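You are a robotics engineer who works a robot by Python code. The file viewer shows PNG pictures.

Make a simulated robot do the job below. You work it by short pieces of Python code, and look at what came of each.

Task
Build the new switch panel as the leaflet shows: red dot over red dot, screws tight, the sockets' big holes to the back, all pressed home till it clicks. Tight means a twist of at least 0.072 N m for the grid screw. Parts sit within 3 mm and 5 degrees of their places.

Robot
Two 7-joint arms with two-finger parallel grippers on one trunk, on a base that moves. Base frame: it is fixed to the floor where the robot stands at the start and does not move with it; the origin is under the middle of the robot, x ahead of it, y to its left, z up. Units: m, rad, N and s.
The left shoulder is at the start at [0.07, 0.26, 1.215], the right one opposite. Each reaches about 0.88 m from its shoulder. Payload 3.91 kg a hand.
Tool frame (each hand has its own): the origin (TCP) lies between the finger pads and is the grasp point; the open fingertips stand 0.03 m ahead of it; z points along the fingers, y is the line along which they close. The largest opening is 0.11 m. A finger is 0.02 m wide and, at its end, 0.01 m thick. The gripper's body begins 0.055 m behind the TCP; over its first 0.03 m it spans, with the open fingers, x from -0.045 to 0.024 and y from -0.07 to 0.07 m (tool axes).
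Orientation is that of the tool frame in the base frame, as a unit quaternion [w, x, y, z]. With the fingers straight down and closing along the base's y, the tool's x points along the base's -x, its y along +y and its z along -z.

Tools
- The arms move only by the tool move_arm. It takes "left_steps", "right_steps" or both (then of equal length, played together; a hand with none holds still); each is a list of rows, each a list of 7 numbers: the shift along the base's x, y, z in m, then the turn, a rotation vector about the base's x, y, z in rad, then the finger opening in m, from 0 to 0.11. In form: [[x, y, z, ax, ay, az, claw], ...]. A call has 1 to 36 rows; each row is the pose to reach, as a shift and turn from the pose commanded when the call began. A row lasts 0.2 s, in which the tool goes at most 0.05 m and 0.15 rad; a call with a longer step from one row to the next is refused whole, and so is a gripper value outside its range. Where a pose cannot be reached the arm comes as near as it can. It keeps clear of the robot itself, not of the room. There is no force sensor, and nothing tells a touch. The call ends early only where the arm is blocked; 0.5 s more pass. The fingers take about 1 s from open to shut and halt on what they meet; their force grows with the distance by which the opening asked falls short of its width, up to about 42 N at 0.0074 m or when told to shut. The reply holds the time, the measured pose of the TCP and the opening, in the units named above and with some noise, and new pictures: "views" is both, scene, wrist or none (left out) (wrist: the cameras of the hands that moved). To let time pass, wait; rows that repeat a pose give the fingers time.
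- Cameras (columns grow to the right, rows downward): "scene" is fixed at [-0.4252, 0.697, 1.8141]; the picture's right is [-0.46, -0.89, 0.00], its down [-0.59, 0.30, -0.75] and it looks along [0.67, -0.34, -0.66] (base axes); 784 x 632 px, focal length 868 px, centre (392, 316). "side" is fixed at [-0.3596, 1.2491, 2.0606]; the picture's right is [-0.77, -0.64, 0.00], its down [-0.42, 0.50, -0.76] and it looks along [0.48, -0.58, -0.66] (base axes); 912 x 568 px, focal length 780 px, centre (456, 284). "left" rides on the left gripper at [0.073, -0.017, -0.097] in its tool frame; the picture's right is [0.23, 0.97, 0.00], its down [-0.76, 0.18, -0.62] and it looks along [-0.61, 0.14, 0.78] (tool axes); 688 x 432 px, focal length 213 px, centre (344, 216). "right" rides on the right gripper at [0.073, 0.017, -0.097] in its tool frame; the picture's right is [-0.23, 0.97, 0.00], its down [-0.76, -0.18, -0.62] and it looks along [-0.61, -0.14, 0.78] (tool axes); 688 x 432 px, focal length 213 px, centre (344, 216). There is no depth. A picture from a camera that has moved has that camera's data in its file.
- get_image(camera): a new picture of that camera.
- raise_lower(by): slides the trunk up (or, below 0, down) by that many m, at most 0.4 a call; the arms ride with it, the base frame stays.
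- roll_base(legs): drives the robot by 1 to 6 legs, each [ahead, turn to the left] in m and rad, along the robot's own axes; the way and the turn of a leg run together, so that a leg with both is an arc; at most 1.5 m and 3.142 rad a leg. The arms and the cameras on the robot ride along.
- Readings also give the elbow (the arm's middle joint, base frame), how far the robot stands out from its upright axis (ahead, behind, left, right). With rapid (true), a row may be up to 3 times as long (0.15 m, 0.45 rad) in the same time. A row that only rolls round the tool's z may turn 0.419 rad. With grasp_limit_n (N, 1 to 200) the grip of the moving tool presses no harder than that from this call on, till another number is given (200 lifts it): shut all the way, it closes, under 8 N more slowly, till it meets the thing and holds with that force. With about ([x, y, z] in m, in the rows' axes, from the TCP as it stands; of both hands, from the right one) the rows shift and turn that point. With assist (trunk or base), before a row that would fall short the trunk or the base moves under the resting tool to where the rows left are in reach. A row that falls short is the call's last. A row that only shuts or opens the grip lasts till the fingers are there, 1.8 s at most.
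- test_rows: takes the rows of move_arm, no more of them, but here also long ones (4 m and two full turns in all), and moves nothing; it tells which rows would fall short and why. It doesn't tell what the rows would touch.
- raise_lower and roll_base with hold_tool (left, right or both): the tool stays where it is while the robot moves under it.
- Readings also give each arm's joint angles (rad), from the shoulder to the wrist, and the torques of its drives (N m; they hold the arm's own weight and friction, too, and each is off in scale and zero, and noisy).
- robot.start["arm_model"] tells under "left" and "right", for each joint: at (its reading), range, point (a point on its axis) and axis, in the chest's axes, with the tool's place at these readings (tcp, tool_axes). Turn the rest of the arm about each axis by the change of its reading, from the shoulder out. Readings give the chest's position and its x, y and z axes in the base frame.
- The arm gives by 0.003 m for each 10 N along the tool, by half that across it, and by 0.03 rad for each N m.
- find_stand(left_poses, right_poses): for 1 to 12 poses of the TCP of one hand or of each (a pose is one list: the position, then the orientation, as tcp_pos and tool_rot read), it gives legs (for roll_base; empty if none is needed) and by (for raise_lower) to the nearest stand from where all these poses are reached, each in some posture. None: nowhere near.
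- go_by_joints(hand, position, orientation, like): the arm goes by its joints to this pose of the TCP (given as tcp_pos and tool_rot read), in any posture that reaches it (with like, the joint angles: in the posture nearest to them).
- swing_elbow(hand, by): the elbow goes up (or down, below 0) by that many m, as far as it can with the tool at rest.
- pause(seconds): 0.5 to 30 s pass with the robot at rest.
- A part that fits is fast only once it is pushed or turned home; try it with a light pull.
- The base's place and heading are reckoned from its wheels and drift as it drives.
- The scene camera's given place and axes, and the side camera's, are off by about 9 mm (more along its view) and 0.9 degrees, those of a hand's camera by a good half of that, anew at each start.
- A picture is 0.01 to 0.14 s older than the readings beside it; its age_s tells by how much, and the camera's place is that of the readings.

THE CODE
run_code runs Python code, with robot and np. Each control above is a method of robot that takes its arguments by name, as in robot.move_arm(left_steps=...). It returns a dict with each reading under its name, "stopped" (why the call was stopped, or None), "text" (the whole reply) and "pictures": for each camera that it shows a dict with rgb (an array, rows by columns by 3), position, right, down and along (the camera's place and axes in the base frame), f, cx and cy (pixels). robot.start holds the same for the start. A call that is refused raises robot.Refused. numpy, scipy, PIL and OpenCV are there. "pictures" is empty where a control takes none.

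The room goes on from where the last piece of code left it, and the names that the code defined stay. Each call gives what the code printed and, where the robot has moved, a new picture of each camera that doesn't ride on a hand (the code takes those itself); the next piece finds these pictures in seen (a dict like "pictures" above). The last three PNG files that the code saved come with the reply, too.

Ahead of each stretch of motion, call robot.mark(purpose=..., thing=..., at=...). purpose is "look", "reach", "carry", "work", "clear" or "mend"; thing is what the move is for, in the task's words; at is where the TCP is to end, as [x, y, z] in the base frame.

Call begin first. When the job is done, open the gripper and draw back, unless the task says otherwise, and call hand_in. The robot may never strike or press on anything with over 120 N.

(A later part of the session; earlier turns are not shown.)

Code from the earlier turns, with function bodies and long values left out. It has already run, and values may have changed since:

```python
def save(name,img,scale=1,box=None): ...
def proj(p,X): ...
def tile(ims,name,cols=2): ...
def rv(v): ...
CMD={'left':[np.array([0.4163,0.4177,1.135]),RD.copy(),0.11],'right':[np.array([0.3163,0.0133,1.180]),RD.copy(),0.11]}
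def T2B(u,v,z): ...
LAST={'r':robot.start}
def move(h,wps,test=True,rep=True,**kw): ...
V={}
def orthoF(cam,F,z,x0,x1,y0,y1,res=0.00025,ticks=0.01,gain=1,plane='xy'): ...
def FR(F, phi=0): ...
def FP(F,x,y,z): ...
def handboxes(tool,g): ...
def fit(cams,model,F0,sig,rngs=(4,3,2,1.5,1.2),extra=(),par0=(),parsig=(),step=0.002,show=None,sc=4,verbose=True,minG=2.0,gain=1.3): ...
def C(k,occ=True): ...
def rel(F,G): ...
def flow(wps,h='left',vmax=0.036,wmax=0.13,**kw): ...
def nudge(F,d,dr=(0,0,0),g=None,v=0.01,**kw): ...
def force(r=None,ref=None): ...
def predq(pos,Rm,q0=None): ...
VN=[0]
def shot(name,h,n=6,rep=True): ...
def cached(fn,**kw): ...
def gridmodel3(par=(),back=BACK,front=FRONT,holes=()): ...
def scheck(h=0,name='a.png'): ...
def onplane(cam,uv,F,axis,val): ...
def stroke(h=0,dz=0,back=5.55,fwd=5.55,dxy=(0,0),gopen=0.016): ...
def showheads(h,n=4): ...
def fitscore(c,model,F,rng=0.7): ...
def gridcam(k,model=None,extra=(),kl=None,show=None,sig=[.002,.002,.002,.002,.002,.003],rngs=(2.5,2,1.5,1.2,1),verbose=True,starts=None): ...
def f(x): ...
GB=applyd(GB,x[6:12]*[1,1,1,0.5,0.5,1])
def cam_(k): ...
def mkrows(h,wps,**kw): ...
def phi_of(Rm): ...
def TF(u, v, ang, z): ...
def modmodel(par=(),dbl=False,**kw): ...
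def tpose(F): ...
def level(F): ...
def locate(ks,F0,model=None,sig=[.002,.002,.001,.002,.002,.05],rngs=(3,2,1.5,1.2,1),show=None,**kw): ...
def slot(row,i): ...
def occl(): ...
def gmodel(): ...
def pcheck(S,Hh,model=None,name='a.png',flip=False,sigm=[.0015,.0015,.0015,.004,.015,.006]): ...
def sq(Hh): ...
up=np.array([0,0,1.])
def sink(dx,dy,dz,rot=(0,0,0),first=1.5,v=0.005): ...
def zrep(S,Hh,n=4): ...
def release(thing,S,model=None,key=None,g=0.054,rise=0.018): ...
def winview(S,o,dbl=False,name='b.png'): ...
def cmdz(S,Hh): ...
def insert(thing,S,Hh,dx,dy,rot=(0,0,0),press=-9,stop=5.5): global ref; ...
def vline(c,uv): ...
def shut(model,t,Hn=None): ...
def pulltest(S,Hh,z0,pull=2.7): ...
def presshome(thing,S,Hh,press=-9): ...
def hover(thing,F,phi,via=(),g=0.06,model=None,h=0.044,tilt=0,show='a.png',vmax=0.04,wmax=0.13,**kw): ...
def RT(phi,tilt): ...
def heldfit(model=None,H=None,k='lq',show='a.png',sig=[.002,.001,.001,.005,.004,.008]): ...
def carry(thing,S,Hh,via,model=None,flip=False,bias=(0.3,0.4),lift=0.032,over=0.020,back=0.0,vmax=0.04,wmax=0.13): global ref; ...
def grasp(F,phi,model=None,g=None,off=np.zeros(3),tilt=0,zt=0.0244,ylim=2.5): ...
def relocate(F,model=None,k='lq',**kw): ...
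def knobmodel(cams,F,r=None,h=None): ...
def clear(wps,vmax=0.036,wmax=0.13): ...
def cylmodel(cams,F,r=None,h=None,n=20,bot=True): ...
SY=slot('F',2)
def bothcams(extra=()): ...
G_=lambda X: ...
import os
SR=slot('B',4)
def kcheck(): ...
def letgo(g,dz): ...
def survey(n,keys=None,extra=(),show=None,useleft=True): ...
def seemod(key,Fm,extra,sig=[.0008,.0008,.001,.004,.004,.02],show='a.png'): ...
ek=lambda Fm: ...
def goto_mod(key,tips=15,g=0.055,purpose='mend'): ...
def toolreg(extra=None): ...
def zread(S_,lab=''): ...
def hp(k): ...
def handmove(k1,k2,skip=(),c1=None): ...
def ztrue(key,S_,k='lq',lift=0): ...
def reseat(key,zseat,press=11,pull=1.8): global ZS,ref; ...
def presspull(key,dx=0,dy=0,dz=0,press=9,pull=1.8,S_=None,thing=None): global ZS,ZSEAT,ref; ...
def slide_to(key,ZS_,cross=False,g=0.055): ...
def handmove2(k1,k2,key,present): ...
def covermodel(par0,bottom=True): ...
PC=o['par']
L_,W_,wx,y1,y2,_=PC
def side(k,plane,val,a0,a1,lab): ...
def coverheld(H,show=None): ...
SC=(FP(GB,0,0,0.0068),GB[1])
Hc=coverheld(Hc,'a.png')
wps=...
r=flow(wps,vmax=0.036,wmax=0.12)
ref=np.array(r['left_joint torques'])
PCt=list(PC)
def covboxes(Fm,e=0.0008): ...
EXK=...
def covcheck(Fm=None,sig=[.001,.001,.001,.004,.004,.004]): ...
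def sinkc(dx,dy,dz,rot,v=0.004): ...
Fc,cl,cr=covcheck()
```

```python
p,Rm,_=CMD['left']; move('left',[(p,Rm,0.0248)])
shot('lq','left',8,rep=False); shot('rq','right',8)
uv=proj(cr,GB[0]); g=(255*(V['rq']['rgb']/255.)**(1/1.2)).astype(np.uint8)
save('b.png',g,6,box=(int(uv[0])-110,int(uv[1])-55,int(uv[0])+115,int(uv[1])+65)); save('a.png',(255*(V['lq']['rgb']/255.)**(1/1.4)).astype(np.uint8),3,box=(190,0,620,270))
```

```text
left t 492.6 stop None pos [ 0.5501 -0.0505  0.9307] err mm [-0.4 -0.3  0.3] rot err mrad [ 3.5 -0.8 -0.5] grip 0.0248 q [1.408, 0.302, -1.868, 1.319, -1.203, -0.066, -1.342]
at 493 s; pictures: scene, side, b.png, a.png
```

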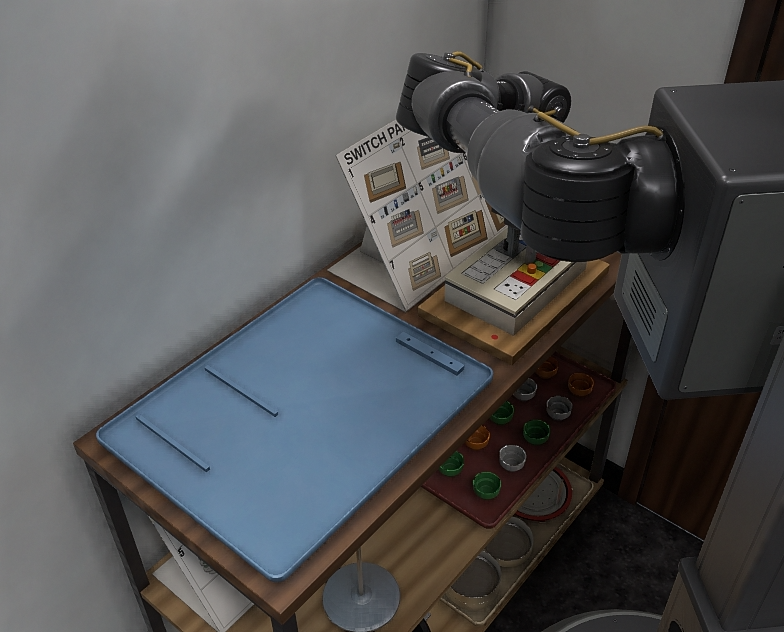

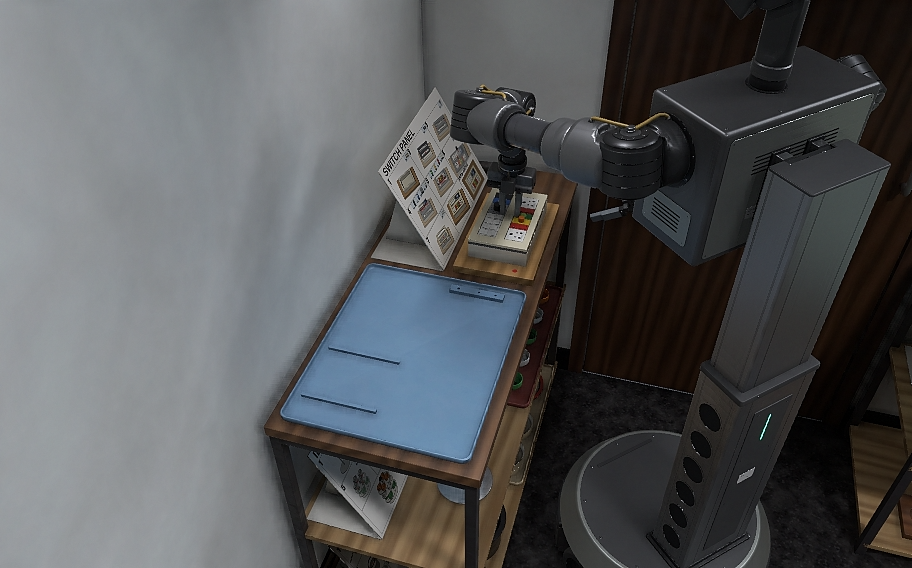

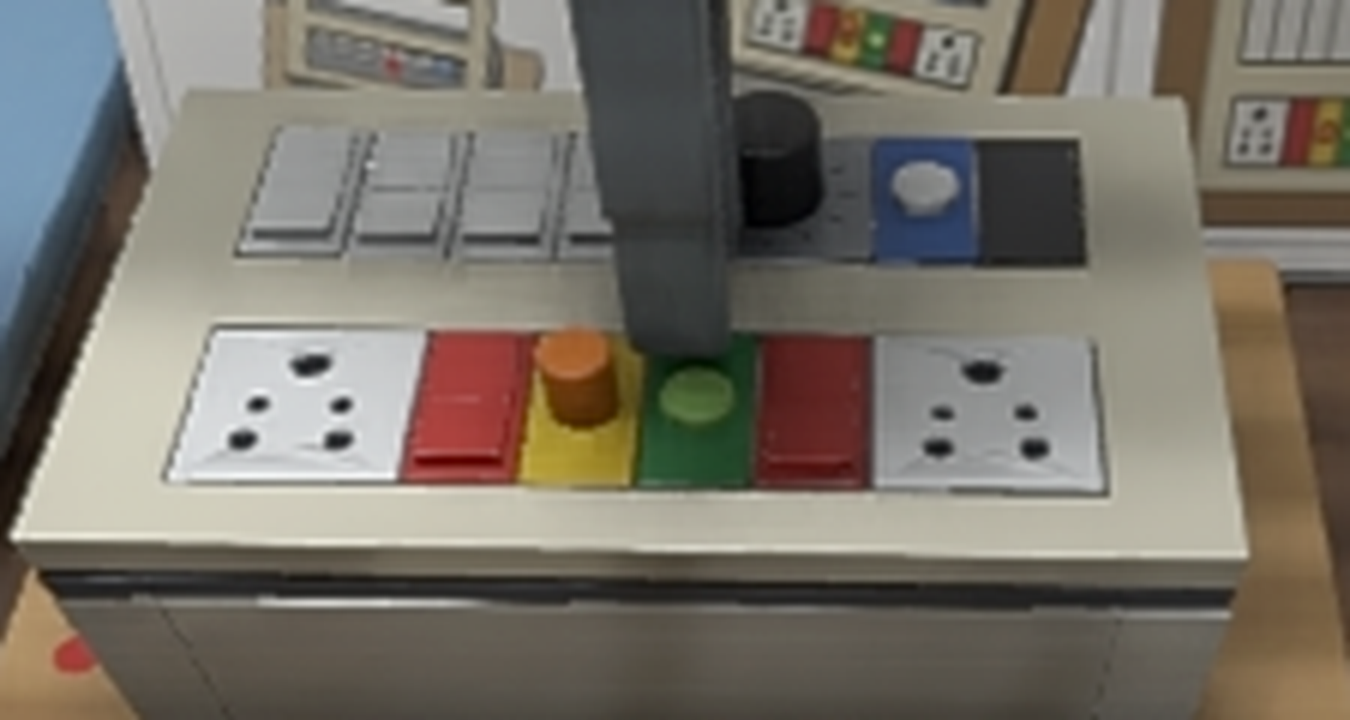

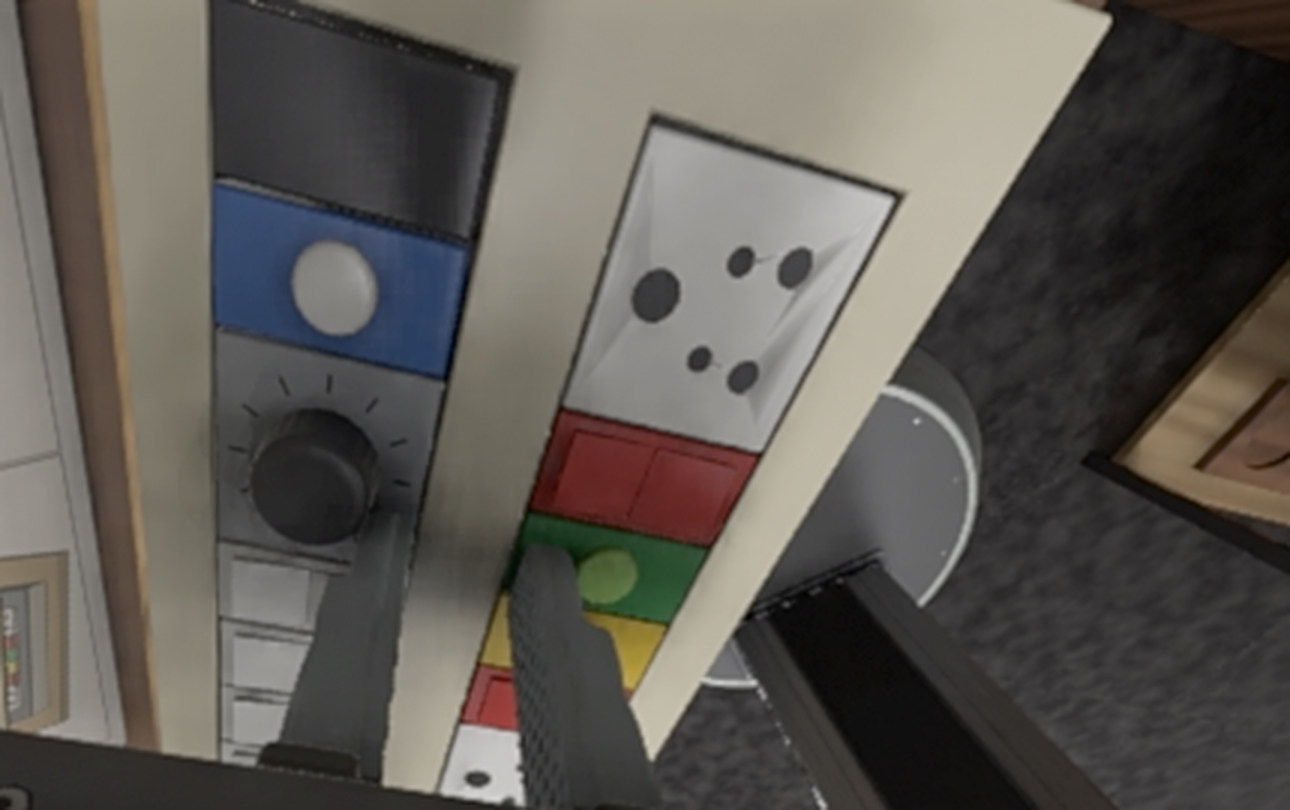

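```python
Fc,cl,cr=covcheck(Fm=(SC[0]+0.0012*up,SC[1]),sig=[.001,.001,.002,.006,.006,.004]); os.remove('b.png'); os.remove('c.png'); KC0=VN[0]
im=orthoF(cr,GB,-0.073,-0.125,0.125,-0.012,0.014,res=0.00016,ticks=0.005,gain=1.3,plane='xz'); save('b.png',im)
```

```text
lq grid seen at [ 1.35 -0.04  0.9  -0.89  0.    8.19] score 237
rq grid seen at [-0.87  0.22  1.2  -0.87  1.31 -2.52] score 494
left     [[0.12, 0.1, 0.53], [-2.52, 2.64, -12.74]]
both     [[-0.34, 0.21, 1.11], [-2.46, -2.66, -6.59]]
tool [ 6.58 -0.39 40.25] cmd [ 7.54 -0.04 40.71] F [-0.2 -0.1 -0.1]
at 493 s; pictures: a.png, b.png
```

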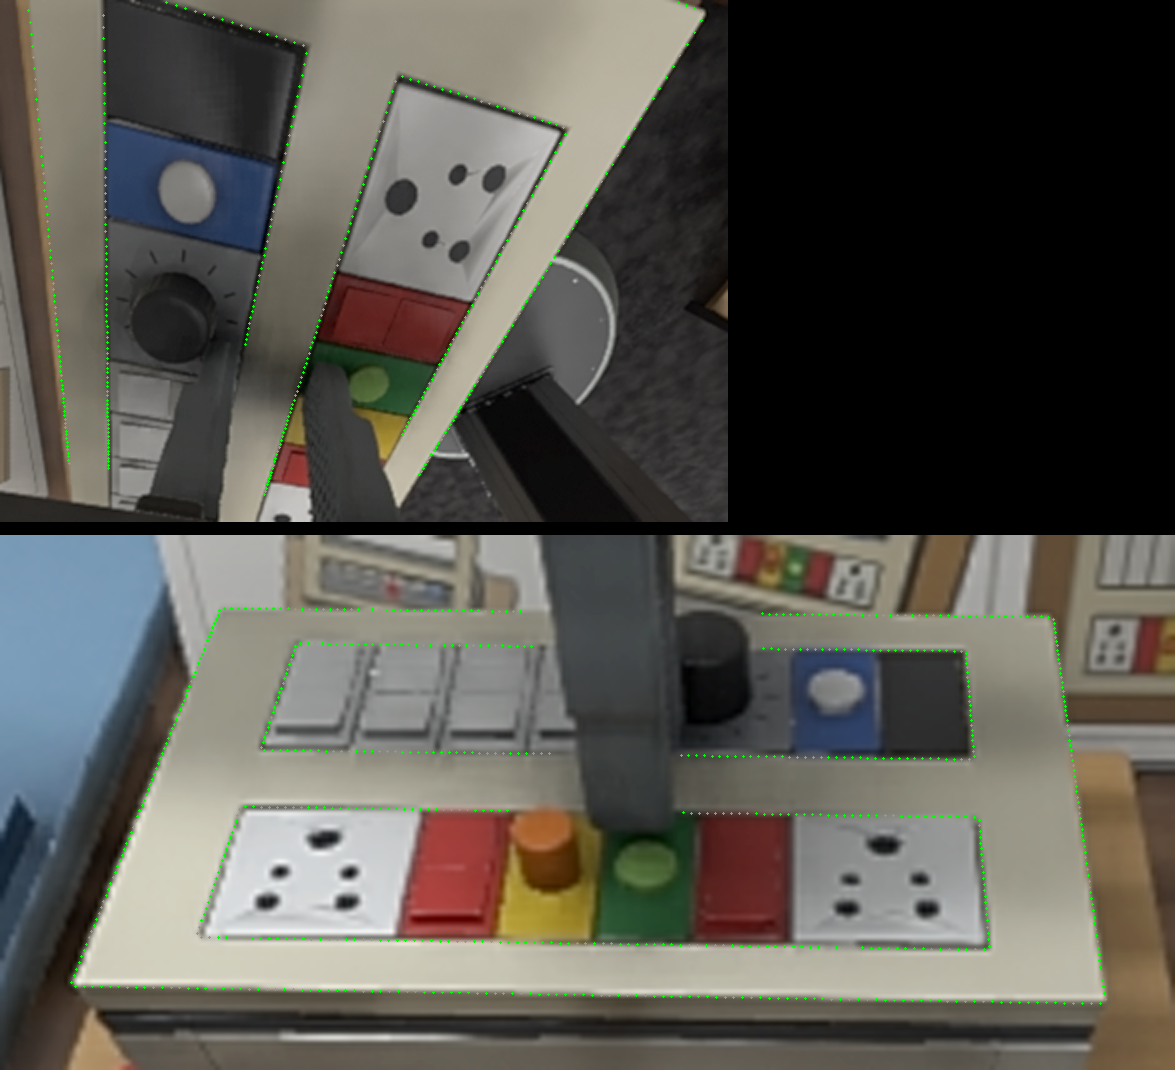

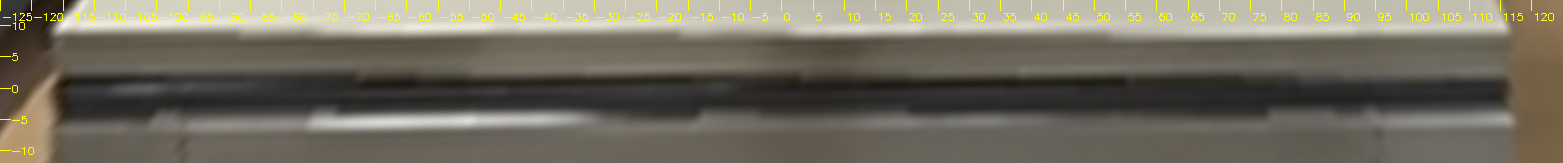

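```python
p,Rm,_=CMD['left']; robot.mark(purpose='work',thing='cover',at=[float(x) for x in FP(GB,0.005,0,0.0368)])
move('left',[(p,Rm,0.0)],rep=False); ref=np.array(LAST['r']['left_joint torques'])
move('left',[(FP(GB,0.0055,0.0002,0.0372),FR(GB,0),0.0,0.005),(FP(GB,0.0055,0.0002,0.0250),FR(GB,0),0.0,0.005)])
Fc,cl,cr=covcheck(Fm=(SC[0]+0.0005*up,SC[1]),sig=[.001,.001,.002,.006,.006,.004]); os.remove('b.png'); os.remove('c.png'); KC1=VN[0]
im2=orthoF(cr,GB,-0.073,-0.125,0.125,-0.012,0.014,res=0.00016,ticks=0.005,gain=1.3,plane='xz'); tile([im,im2],'b.png',1)
```

```text
left t 494.5 stop None pos [ 0.5498 -0.0489  0.9269] err mm [-0.1 -0.7 12.3] rot err mrad [ 3.6 -5.9  4. ] grip 0.0 q [1.398, 0.298, -1.869, 1.3, -1.192, -0.072, -1.347]
lq grid seen at [ 1.03  0.29  1.87  1.1  -1.65  1.44] score 275
rq grid seen at [-0.63  0.09 -0.12 -2.08 -0.52 -2.92] score 678
left     [[-0.44, -0.01, -0.61], [4.79, 0.87, -2.11]]
both     [[-0.49, 0.23, -0.07], [-2.04, 0.1, -2.81]]
tool [ 5.2  -0.6  35.39] cmd [ 5.5  0.2 25. ] F [-0.8  3.3 25. ]
at 495 s; pictures: scene, side, a.png, b.png
```

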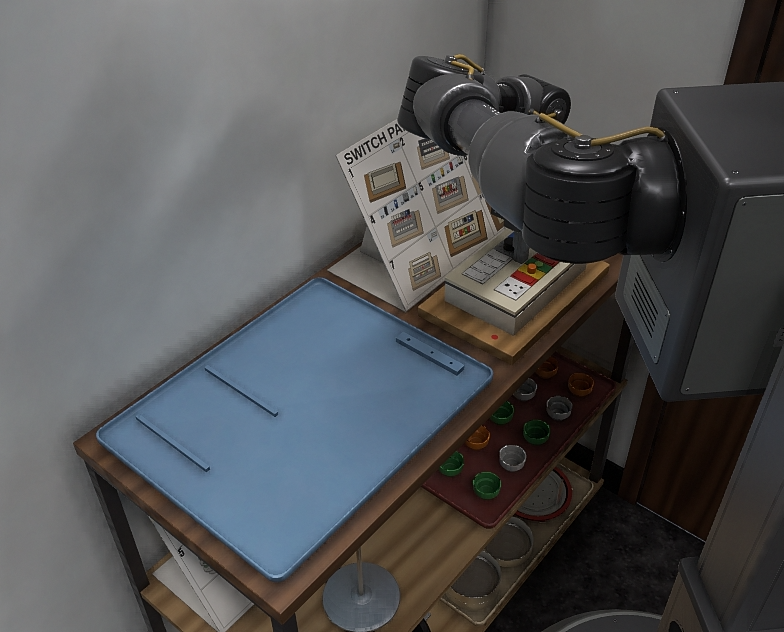

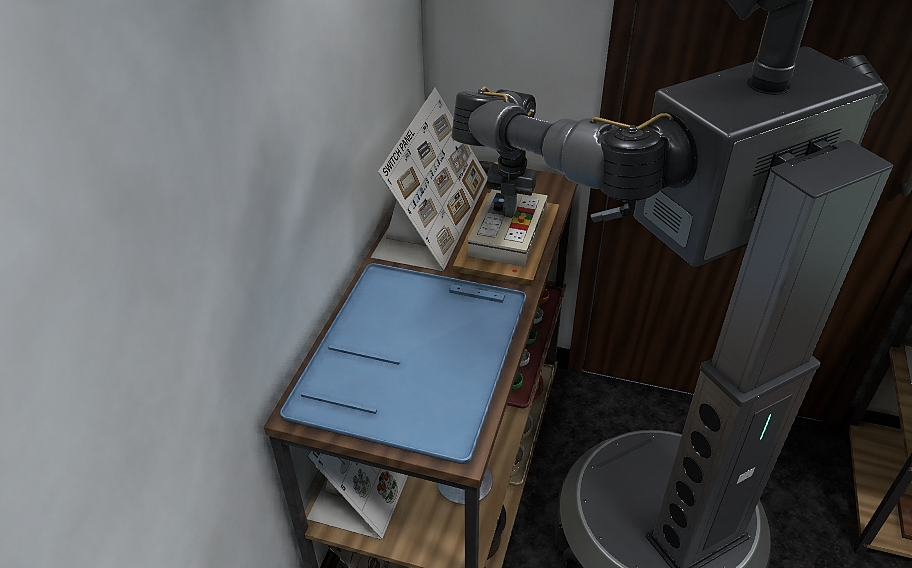

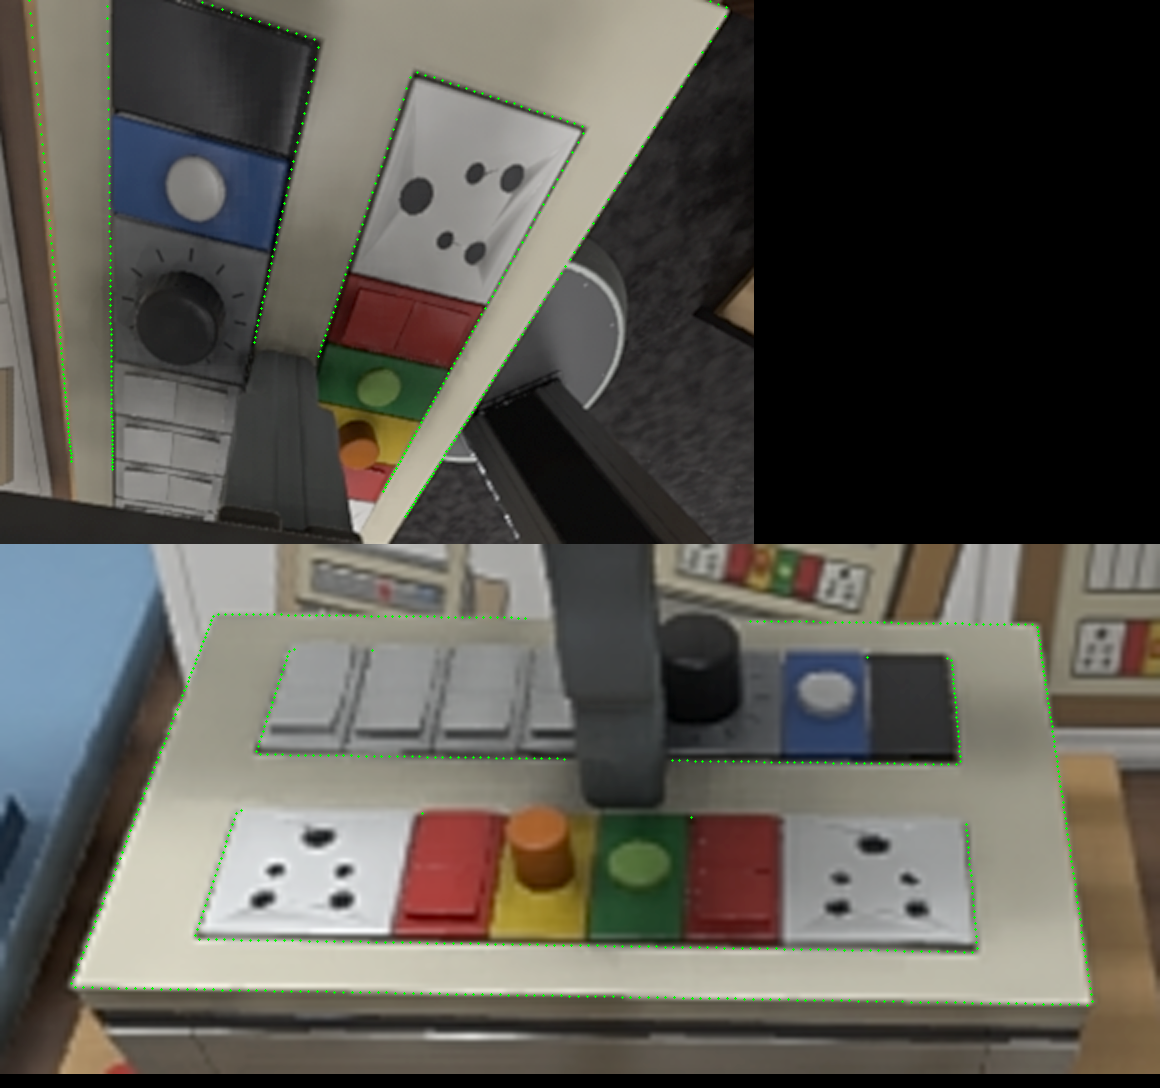

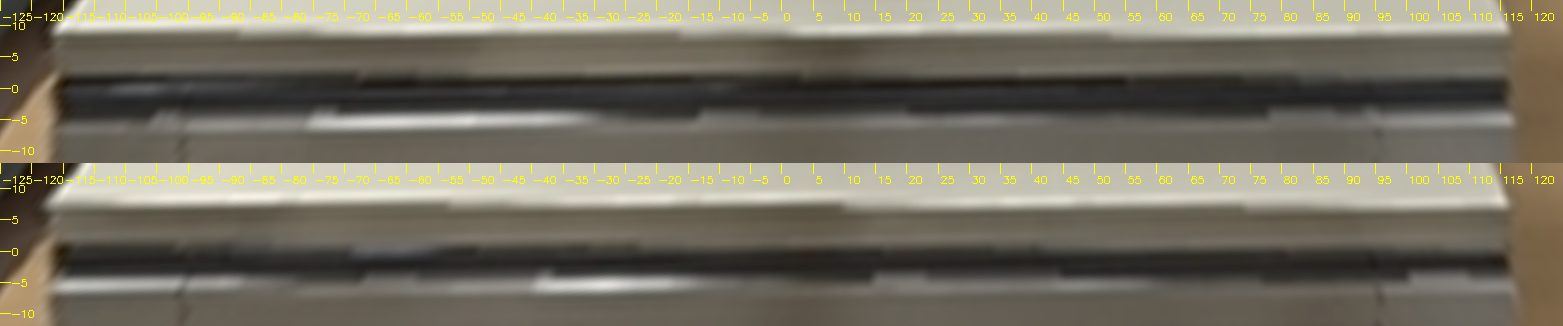

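```python
pe=FP(GB,0.0055,-0.006,0.105); robot.mark(purpose='clear',thing='cover',at=[float(x) for x in pe])
Rg=FR(GB,0)
move('left',[(FP(GB,0.0055,0.0002,0.043),Rg,0.0,0.009),(FP(GB,0.0055,0.0002,0.066),Rg,0.0,0.024),(pe,Rg,0.06,0.02)])
Fc,cl,cr=covcheck(Fm=(SC[0]+0.0005*up,SC[1]),sig=[.001,.001,.002,.006,.006,.004]); os.remove('b.png'); os.remove('c.png'); KC2=VN[0]
im3=orthoF(cr,GB,-0.073,-0.125,0.125,-0.012,0.014,res=0.00016,ticks=0.005,gain=1.3,plane='xz'); tile([im,im2,im3],'b.png',1)
```

```text
left t 496.0 stop None pos [ 0.5419 -0.0501  0.9934] err mm [-2.2  0.5 -1.2] rot err mrad [-1.4 -2.6  2.3] grip 0.0602 q [1.552, 0.33, -1.895, 1.482, -1.241, 0.009, -1.204]
lq grid seen at [ 1.37  0.65  3.65 -0.1   1.23 -1.39] score 510
rq grid seen at [-0.92  0.12 -0.69 -0.92 -1.34 -3.15] score 705
left     [[-1.07, 0.02, -3.98], [-3.76, 9.98, -6.76]]
both     [[-0.16, 0.73, -0.3], [-0.54, -1.09, -4.27]]
tool [ 2.82 -7.94 99.97] cmd [  5.5  -6.  105. ] F [ 0.2 -0.1  0.2]
at 496 s; pictures: scene, side, a.png, b.png
```

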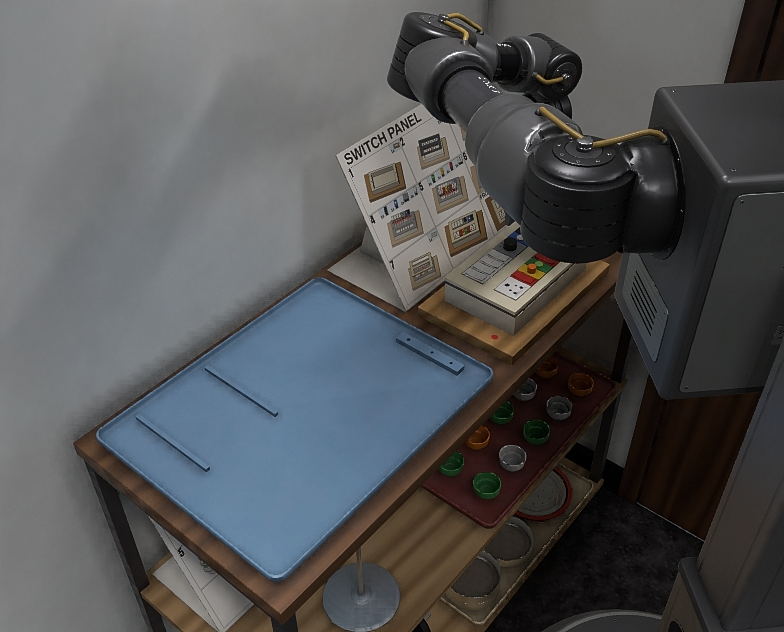

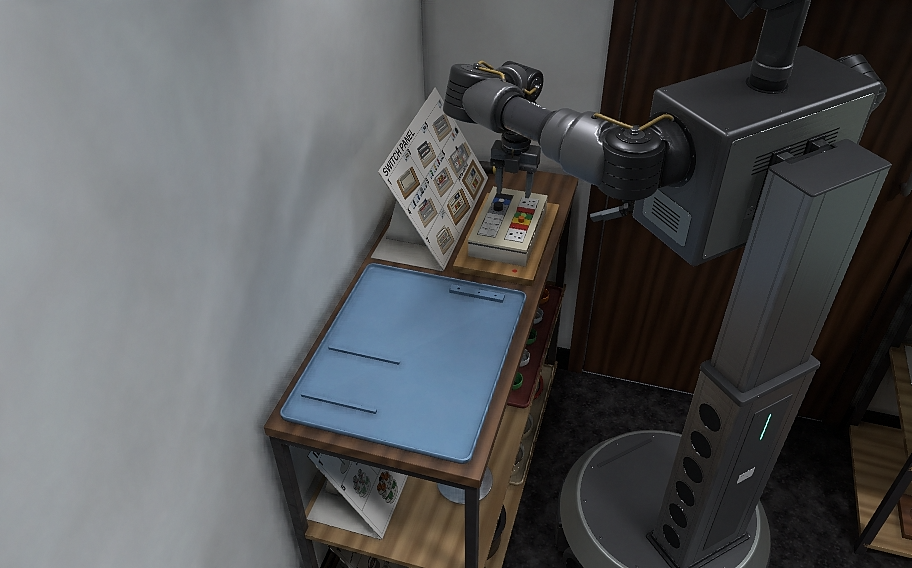

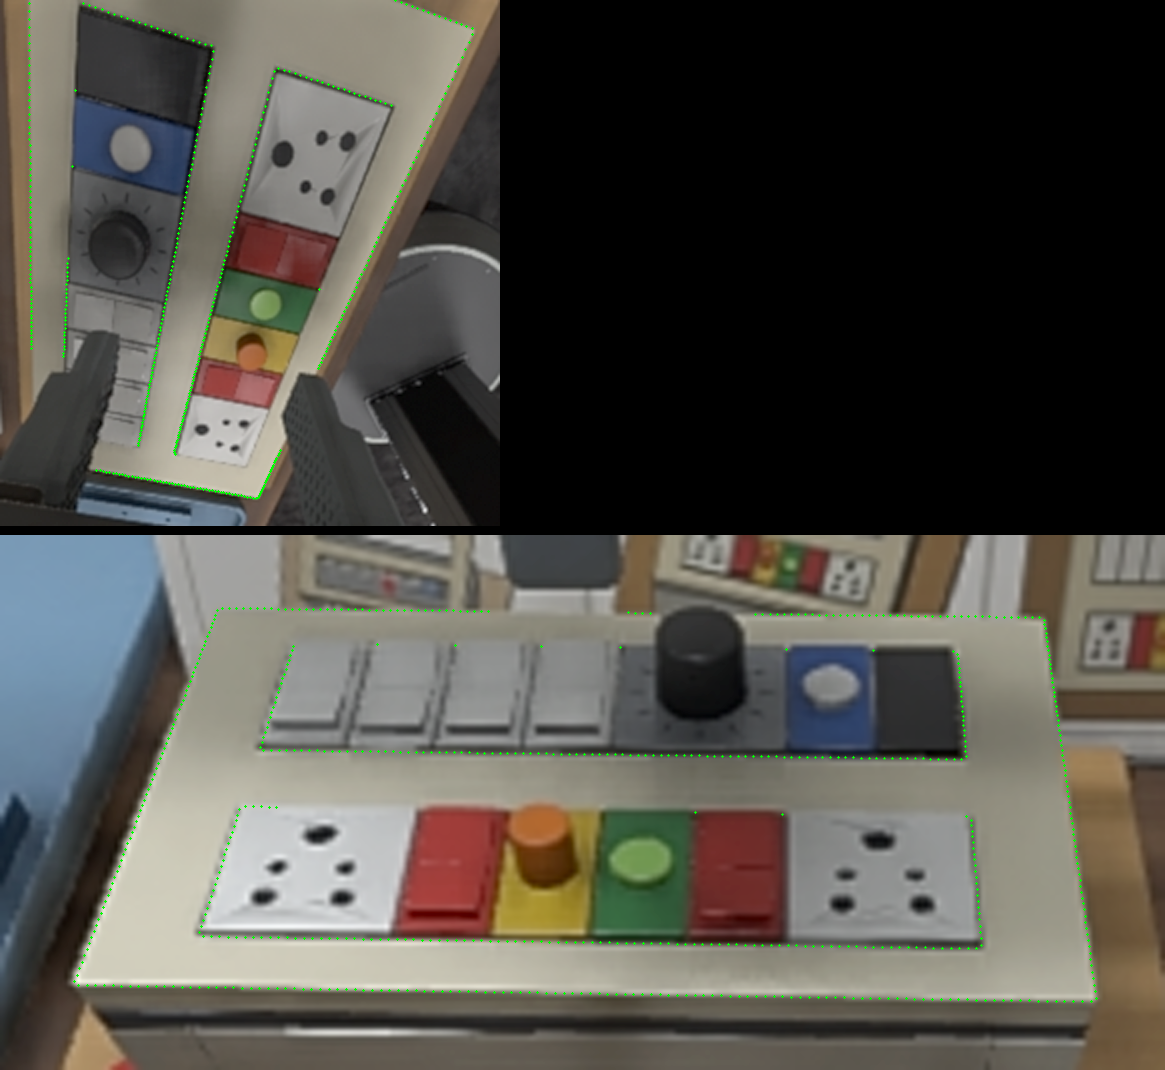

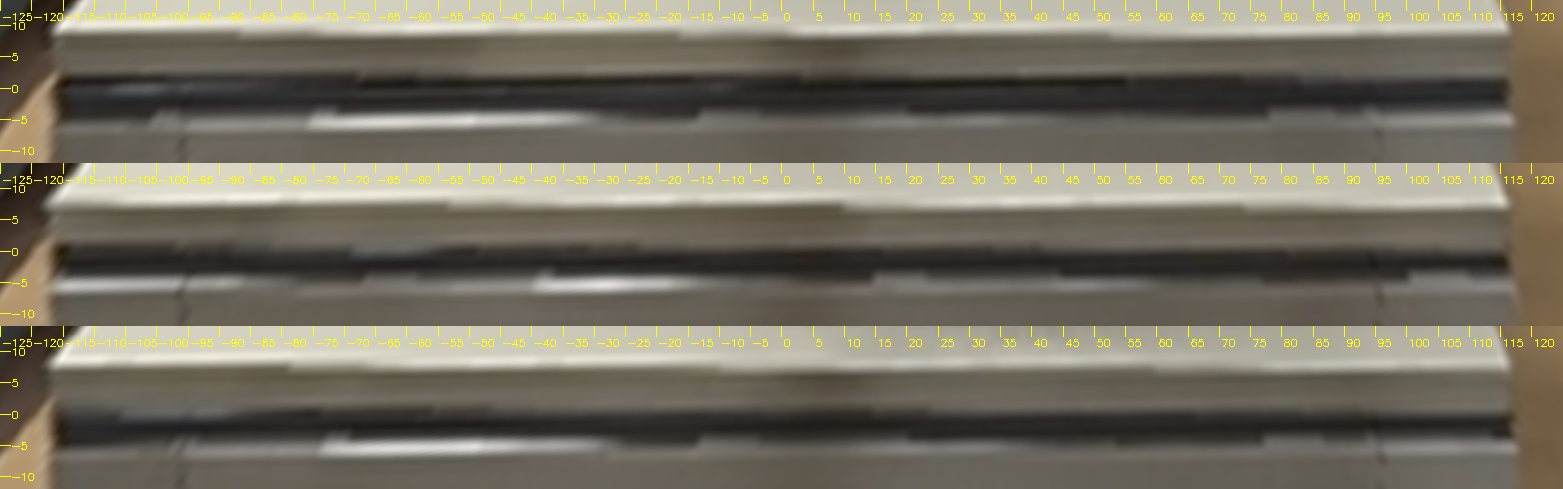

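```python
for nm,I in (('loose',im),('pressed',im2),('hands off',im3)):
    out=[]
    for x0,x1 in((80,560),(560,1040),(1040,1480)):
        pr=I[30:,x0:x1].astype(float).mean((1,2)); zs_=14-(np.arange(len(pr))+30+.5)*0.16
        i0=np.argmin(pr); lo=pr[i0]; a=np.median(pr[(zs_>3)&(zs_<5.5)]); b=np.median(pr[(zs_<-7)&(zs_>-10)])
        up_=zs_[:i0][np.where(pr[:i0]>(a+lo)/2)[0][-1]]; dn=zs_[i0:][np.where(pr[i0:]>(b+lo)/2)[0][0]]; out.append(round(up_-dn,2))
    print(nm,out)
p,Rm,_=CMD['left']; pe=T2B(0.17,0.475,1.05); wps=[(pe,Rm,0.09)]
w,lf=clear(wps,0.03,0.13); assert w>0.02 and lf>0.02
robot.mark(purpose='clear',thing='switch panel',at=[float(x) for x in pe])
move('left',[(pe,Rm,0.09,0.03)])
shot('rq','right',8); shot('lq','left',8)
uv=proj(cr,GB[0]); save('a.png',V['rq'],5,box=(int(uv[0])-130,int(uv[1])-80,int(uv[0])+135,int(uv[1])+100)); print(LAST['r']['right_grip_width'])
```

```text
loose [np.float64(5.92), np.float64(5.92), np.float64(5.76)]
pressed [np.float64(4.16), np.float64(4.16), np.float64(4.32)]
hands off [np.float64(3.84), np.float64(4.32), np.float64(4.16)]
rows 4 wall mm 275.7 leaflet mm 168.5
left t 497.5 stop None pos [0.5035 0.0315 1.0497] err mm [ 0.1 -2.  -0.3] rot err mrad [-3.1 -1.5  2.3] grip 0.09 q [1.745, 0.552, -1.988, 1.922, -1.213, 0.028, -1.018]
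lq tool-cmd mm [ 0.3  -2.03 -0.41] mrad [-3.6 -0.4  1.6] meas-cam [-0.39  0.05  0.21]
0.1098
at 497 s; pictures: scene, side, a.png
```

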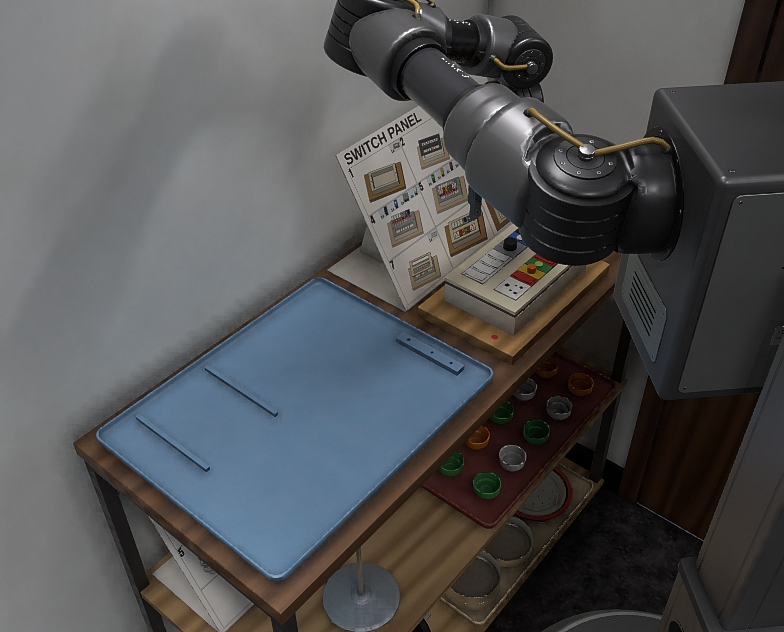

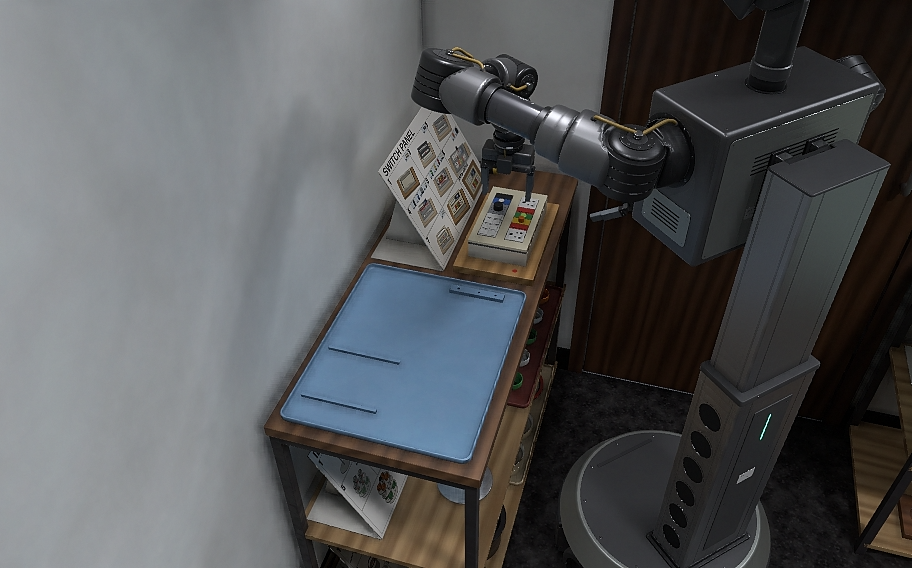

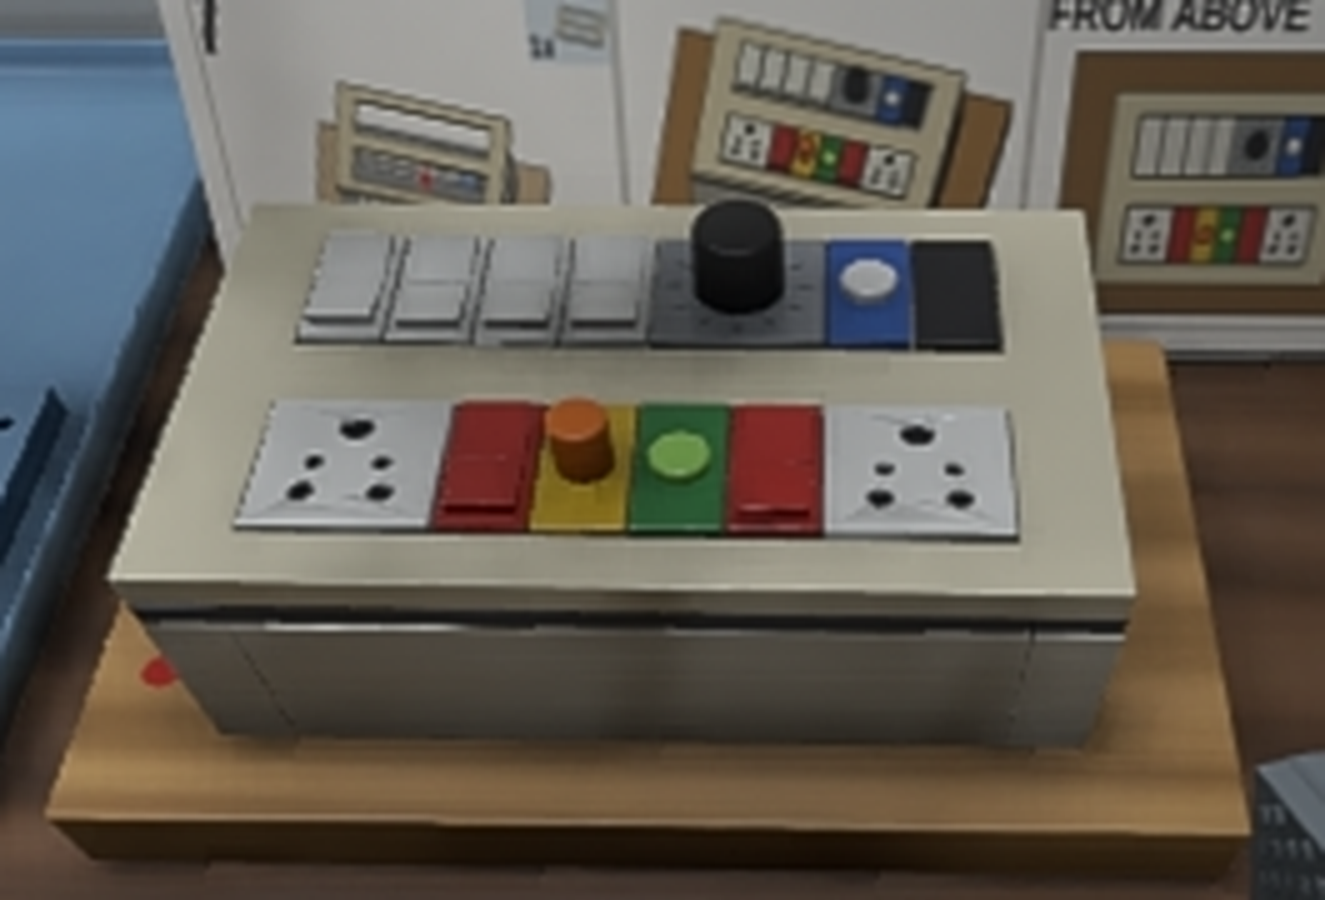

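Request:
hand_in()

```text
Handed in.
```

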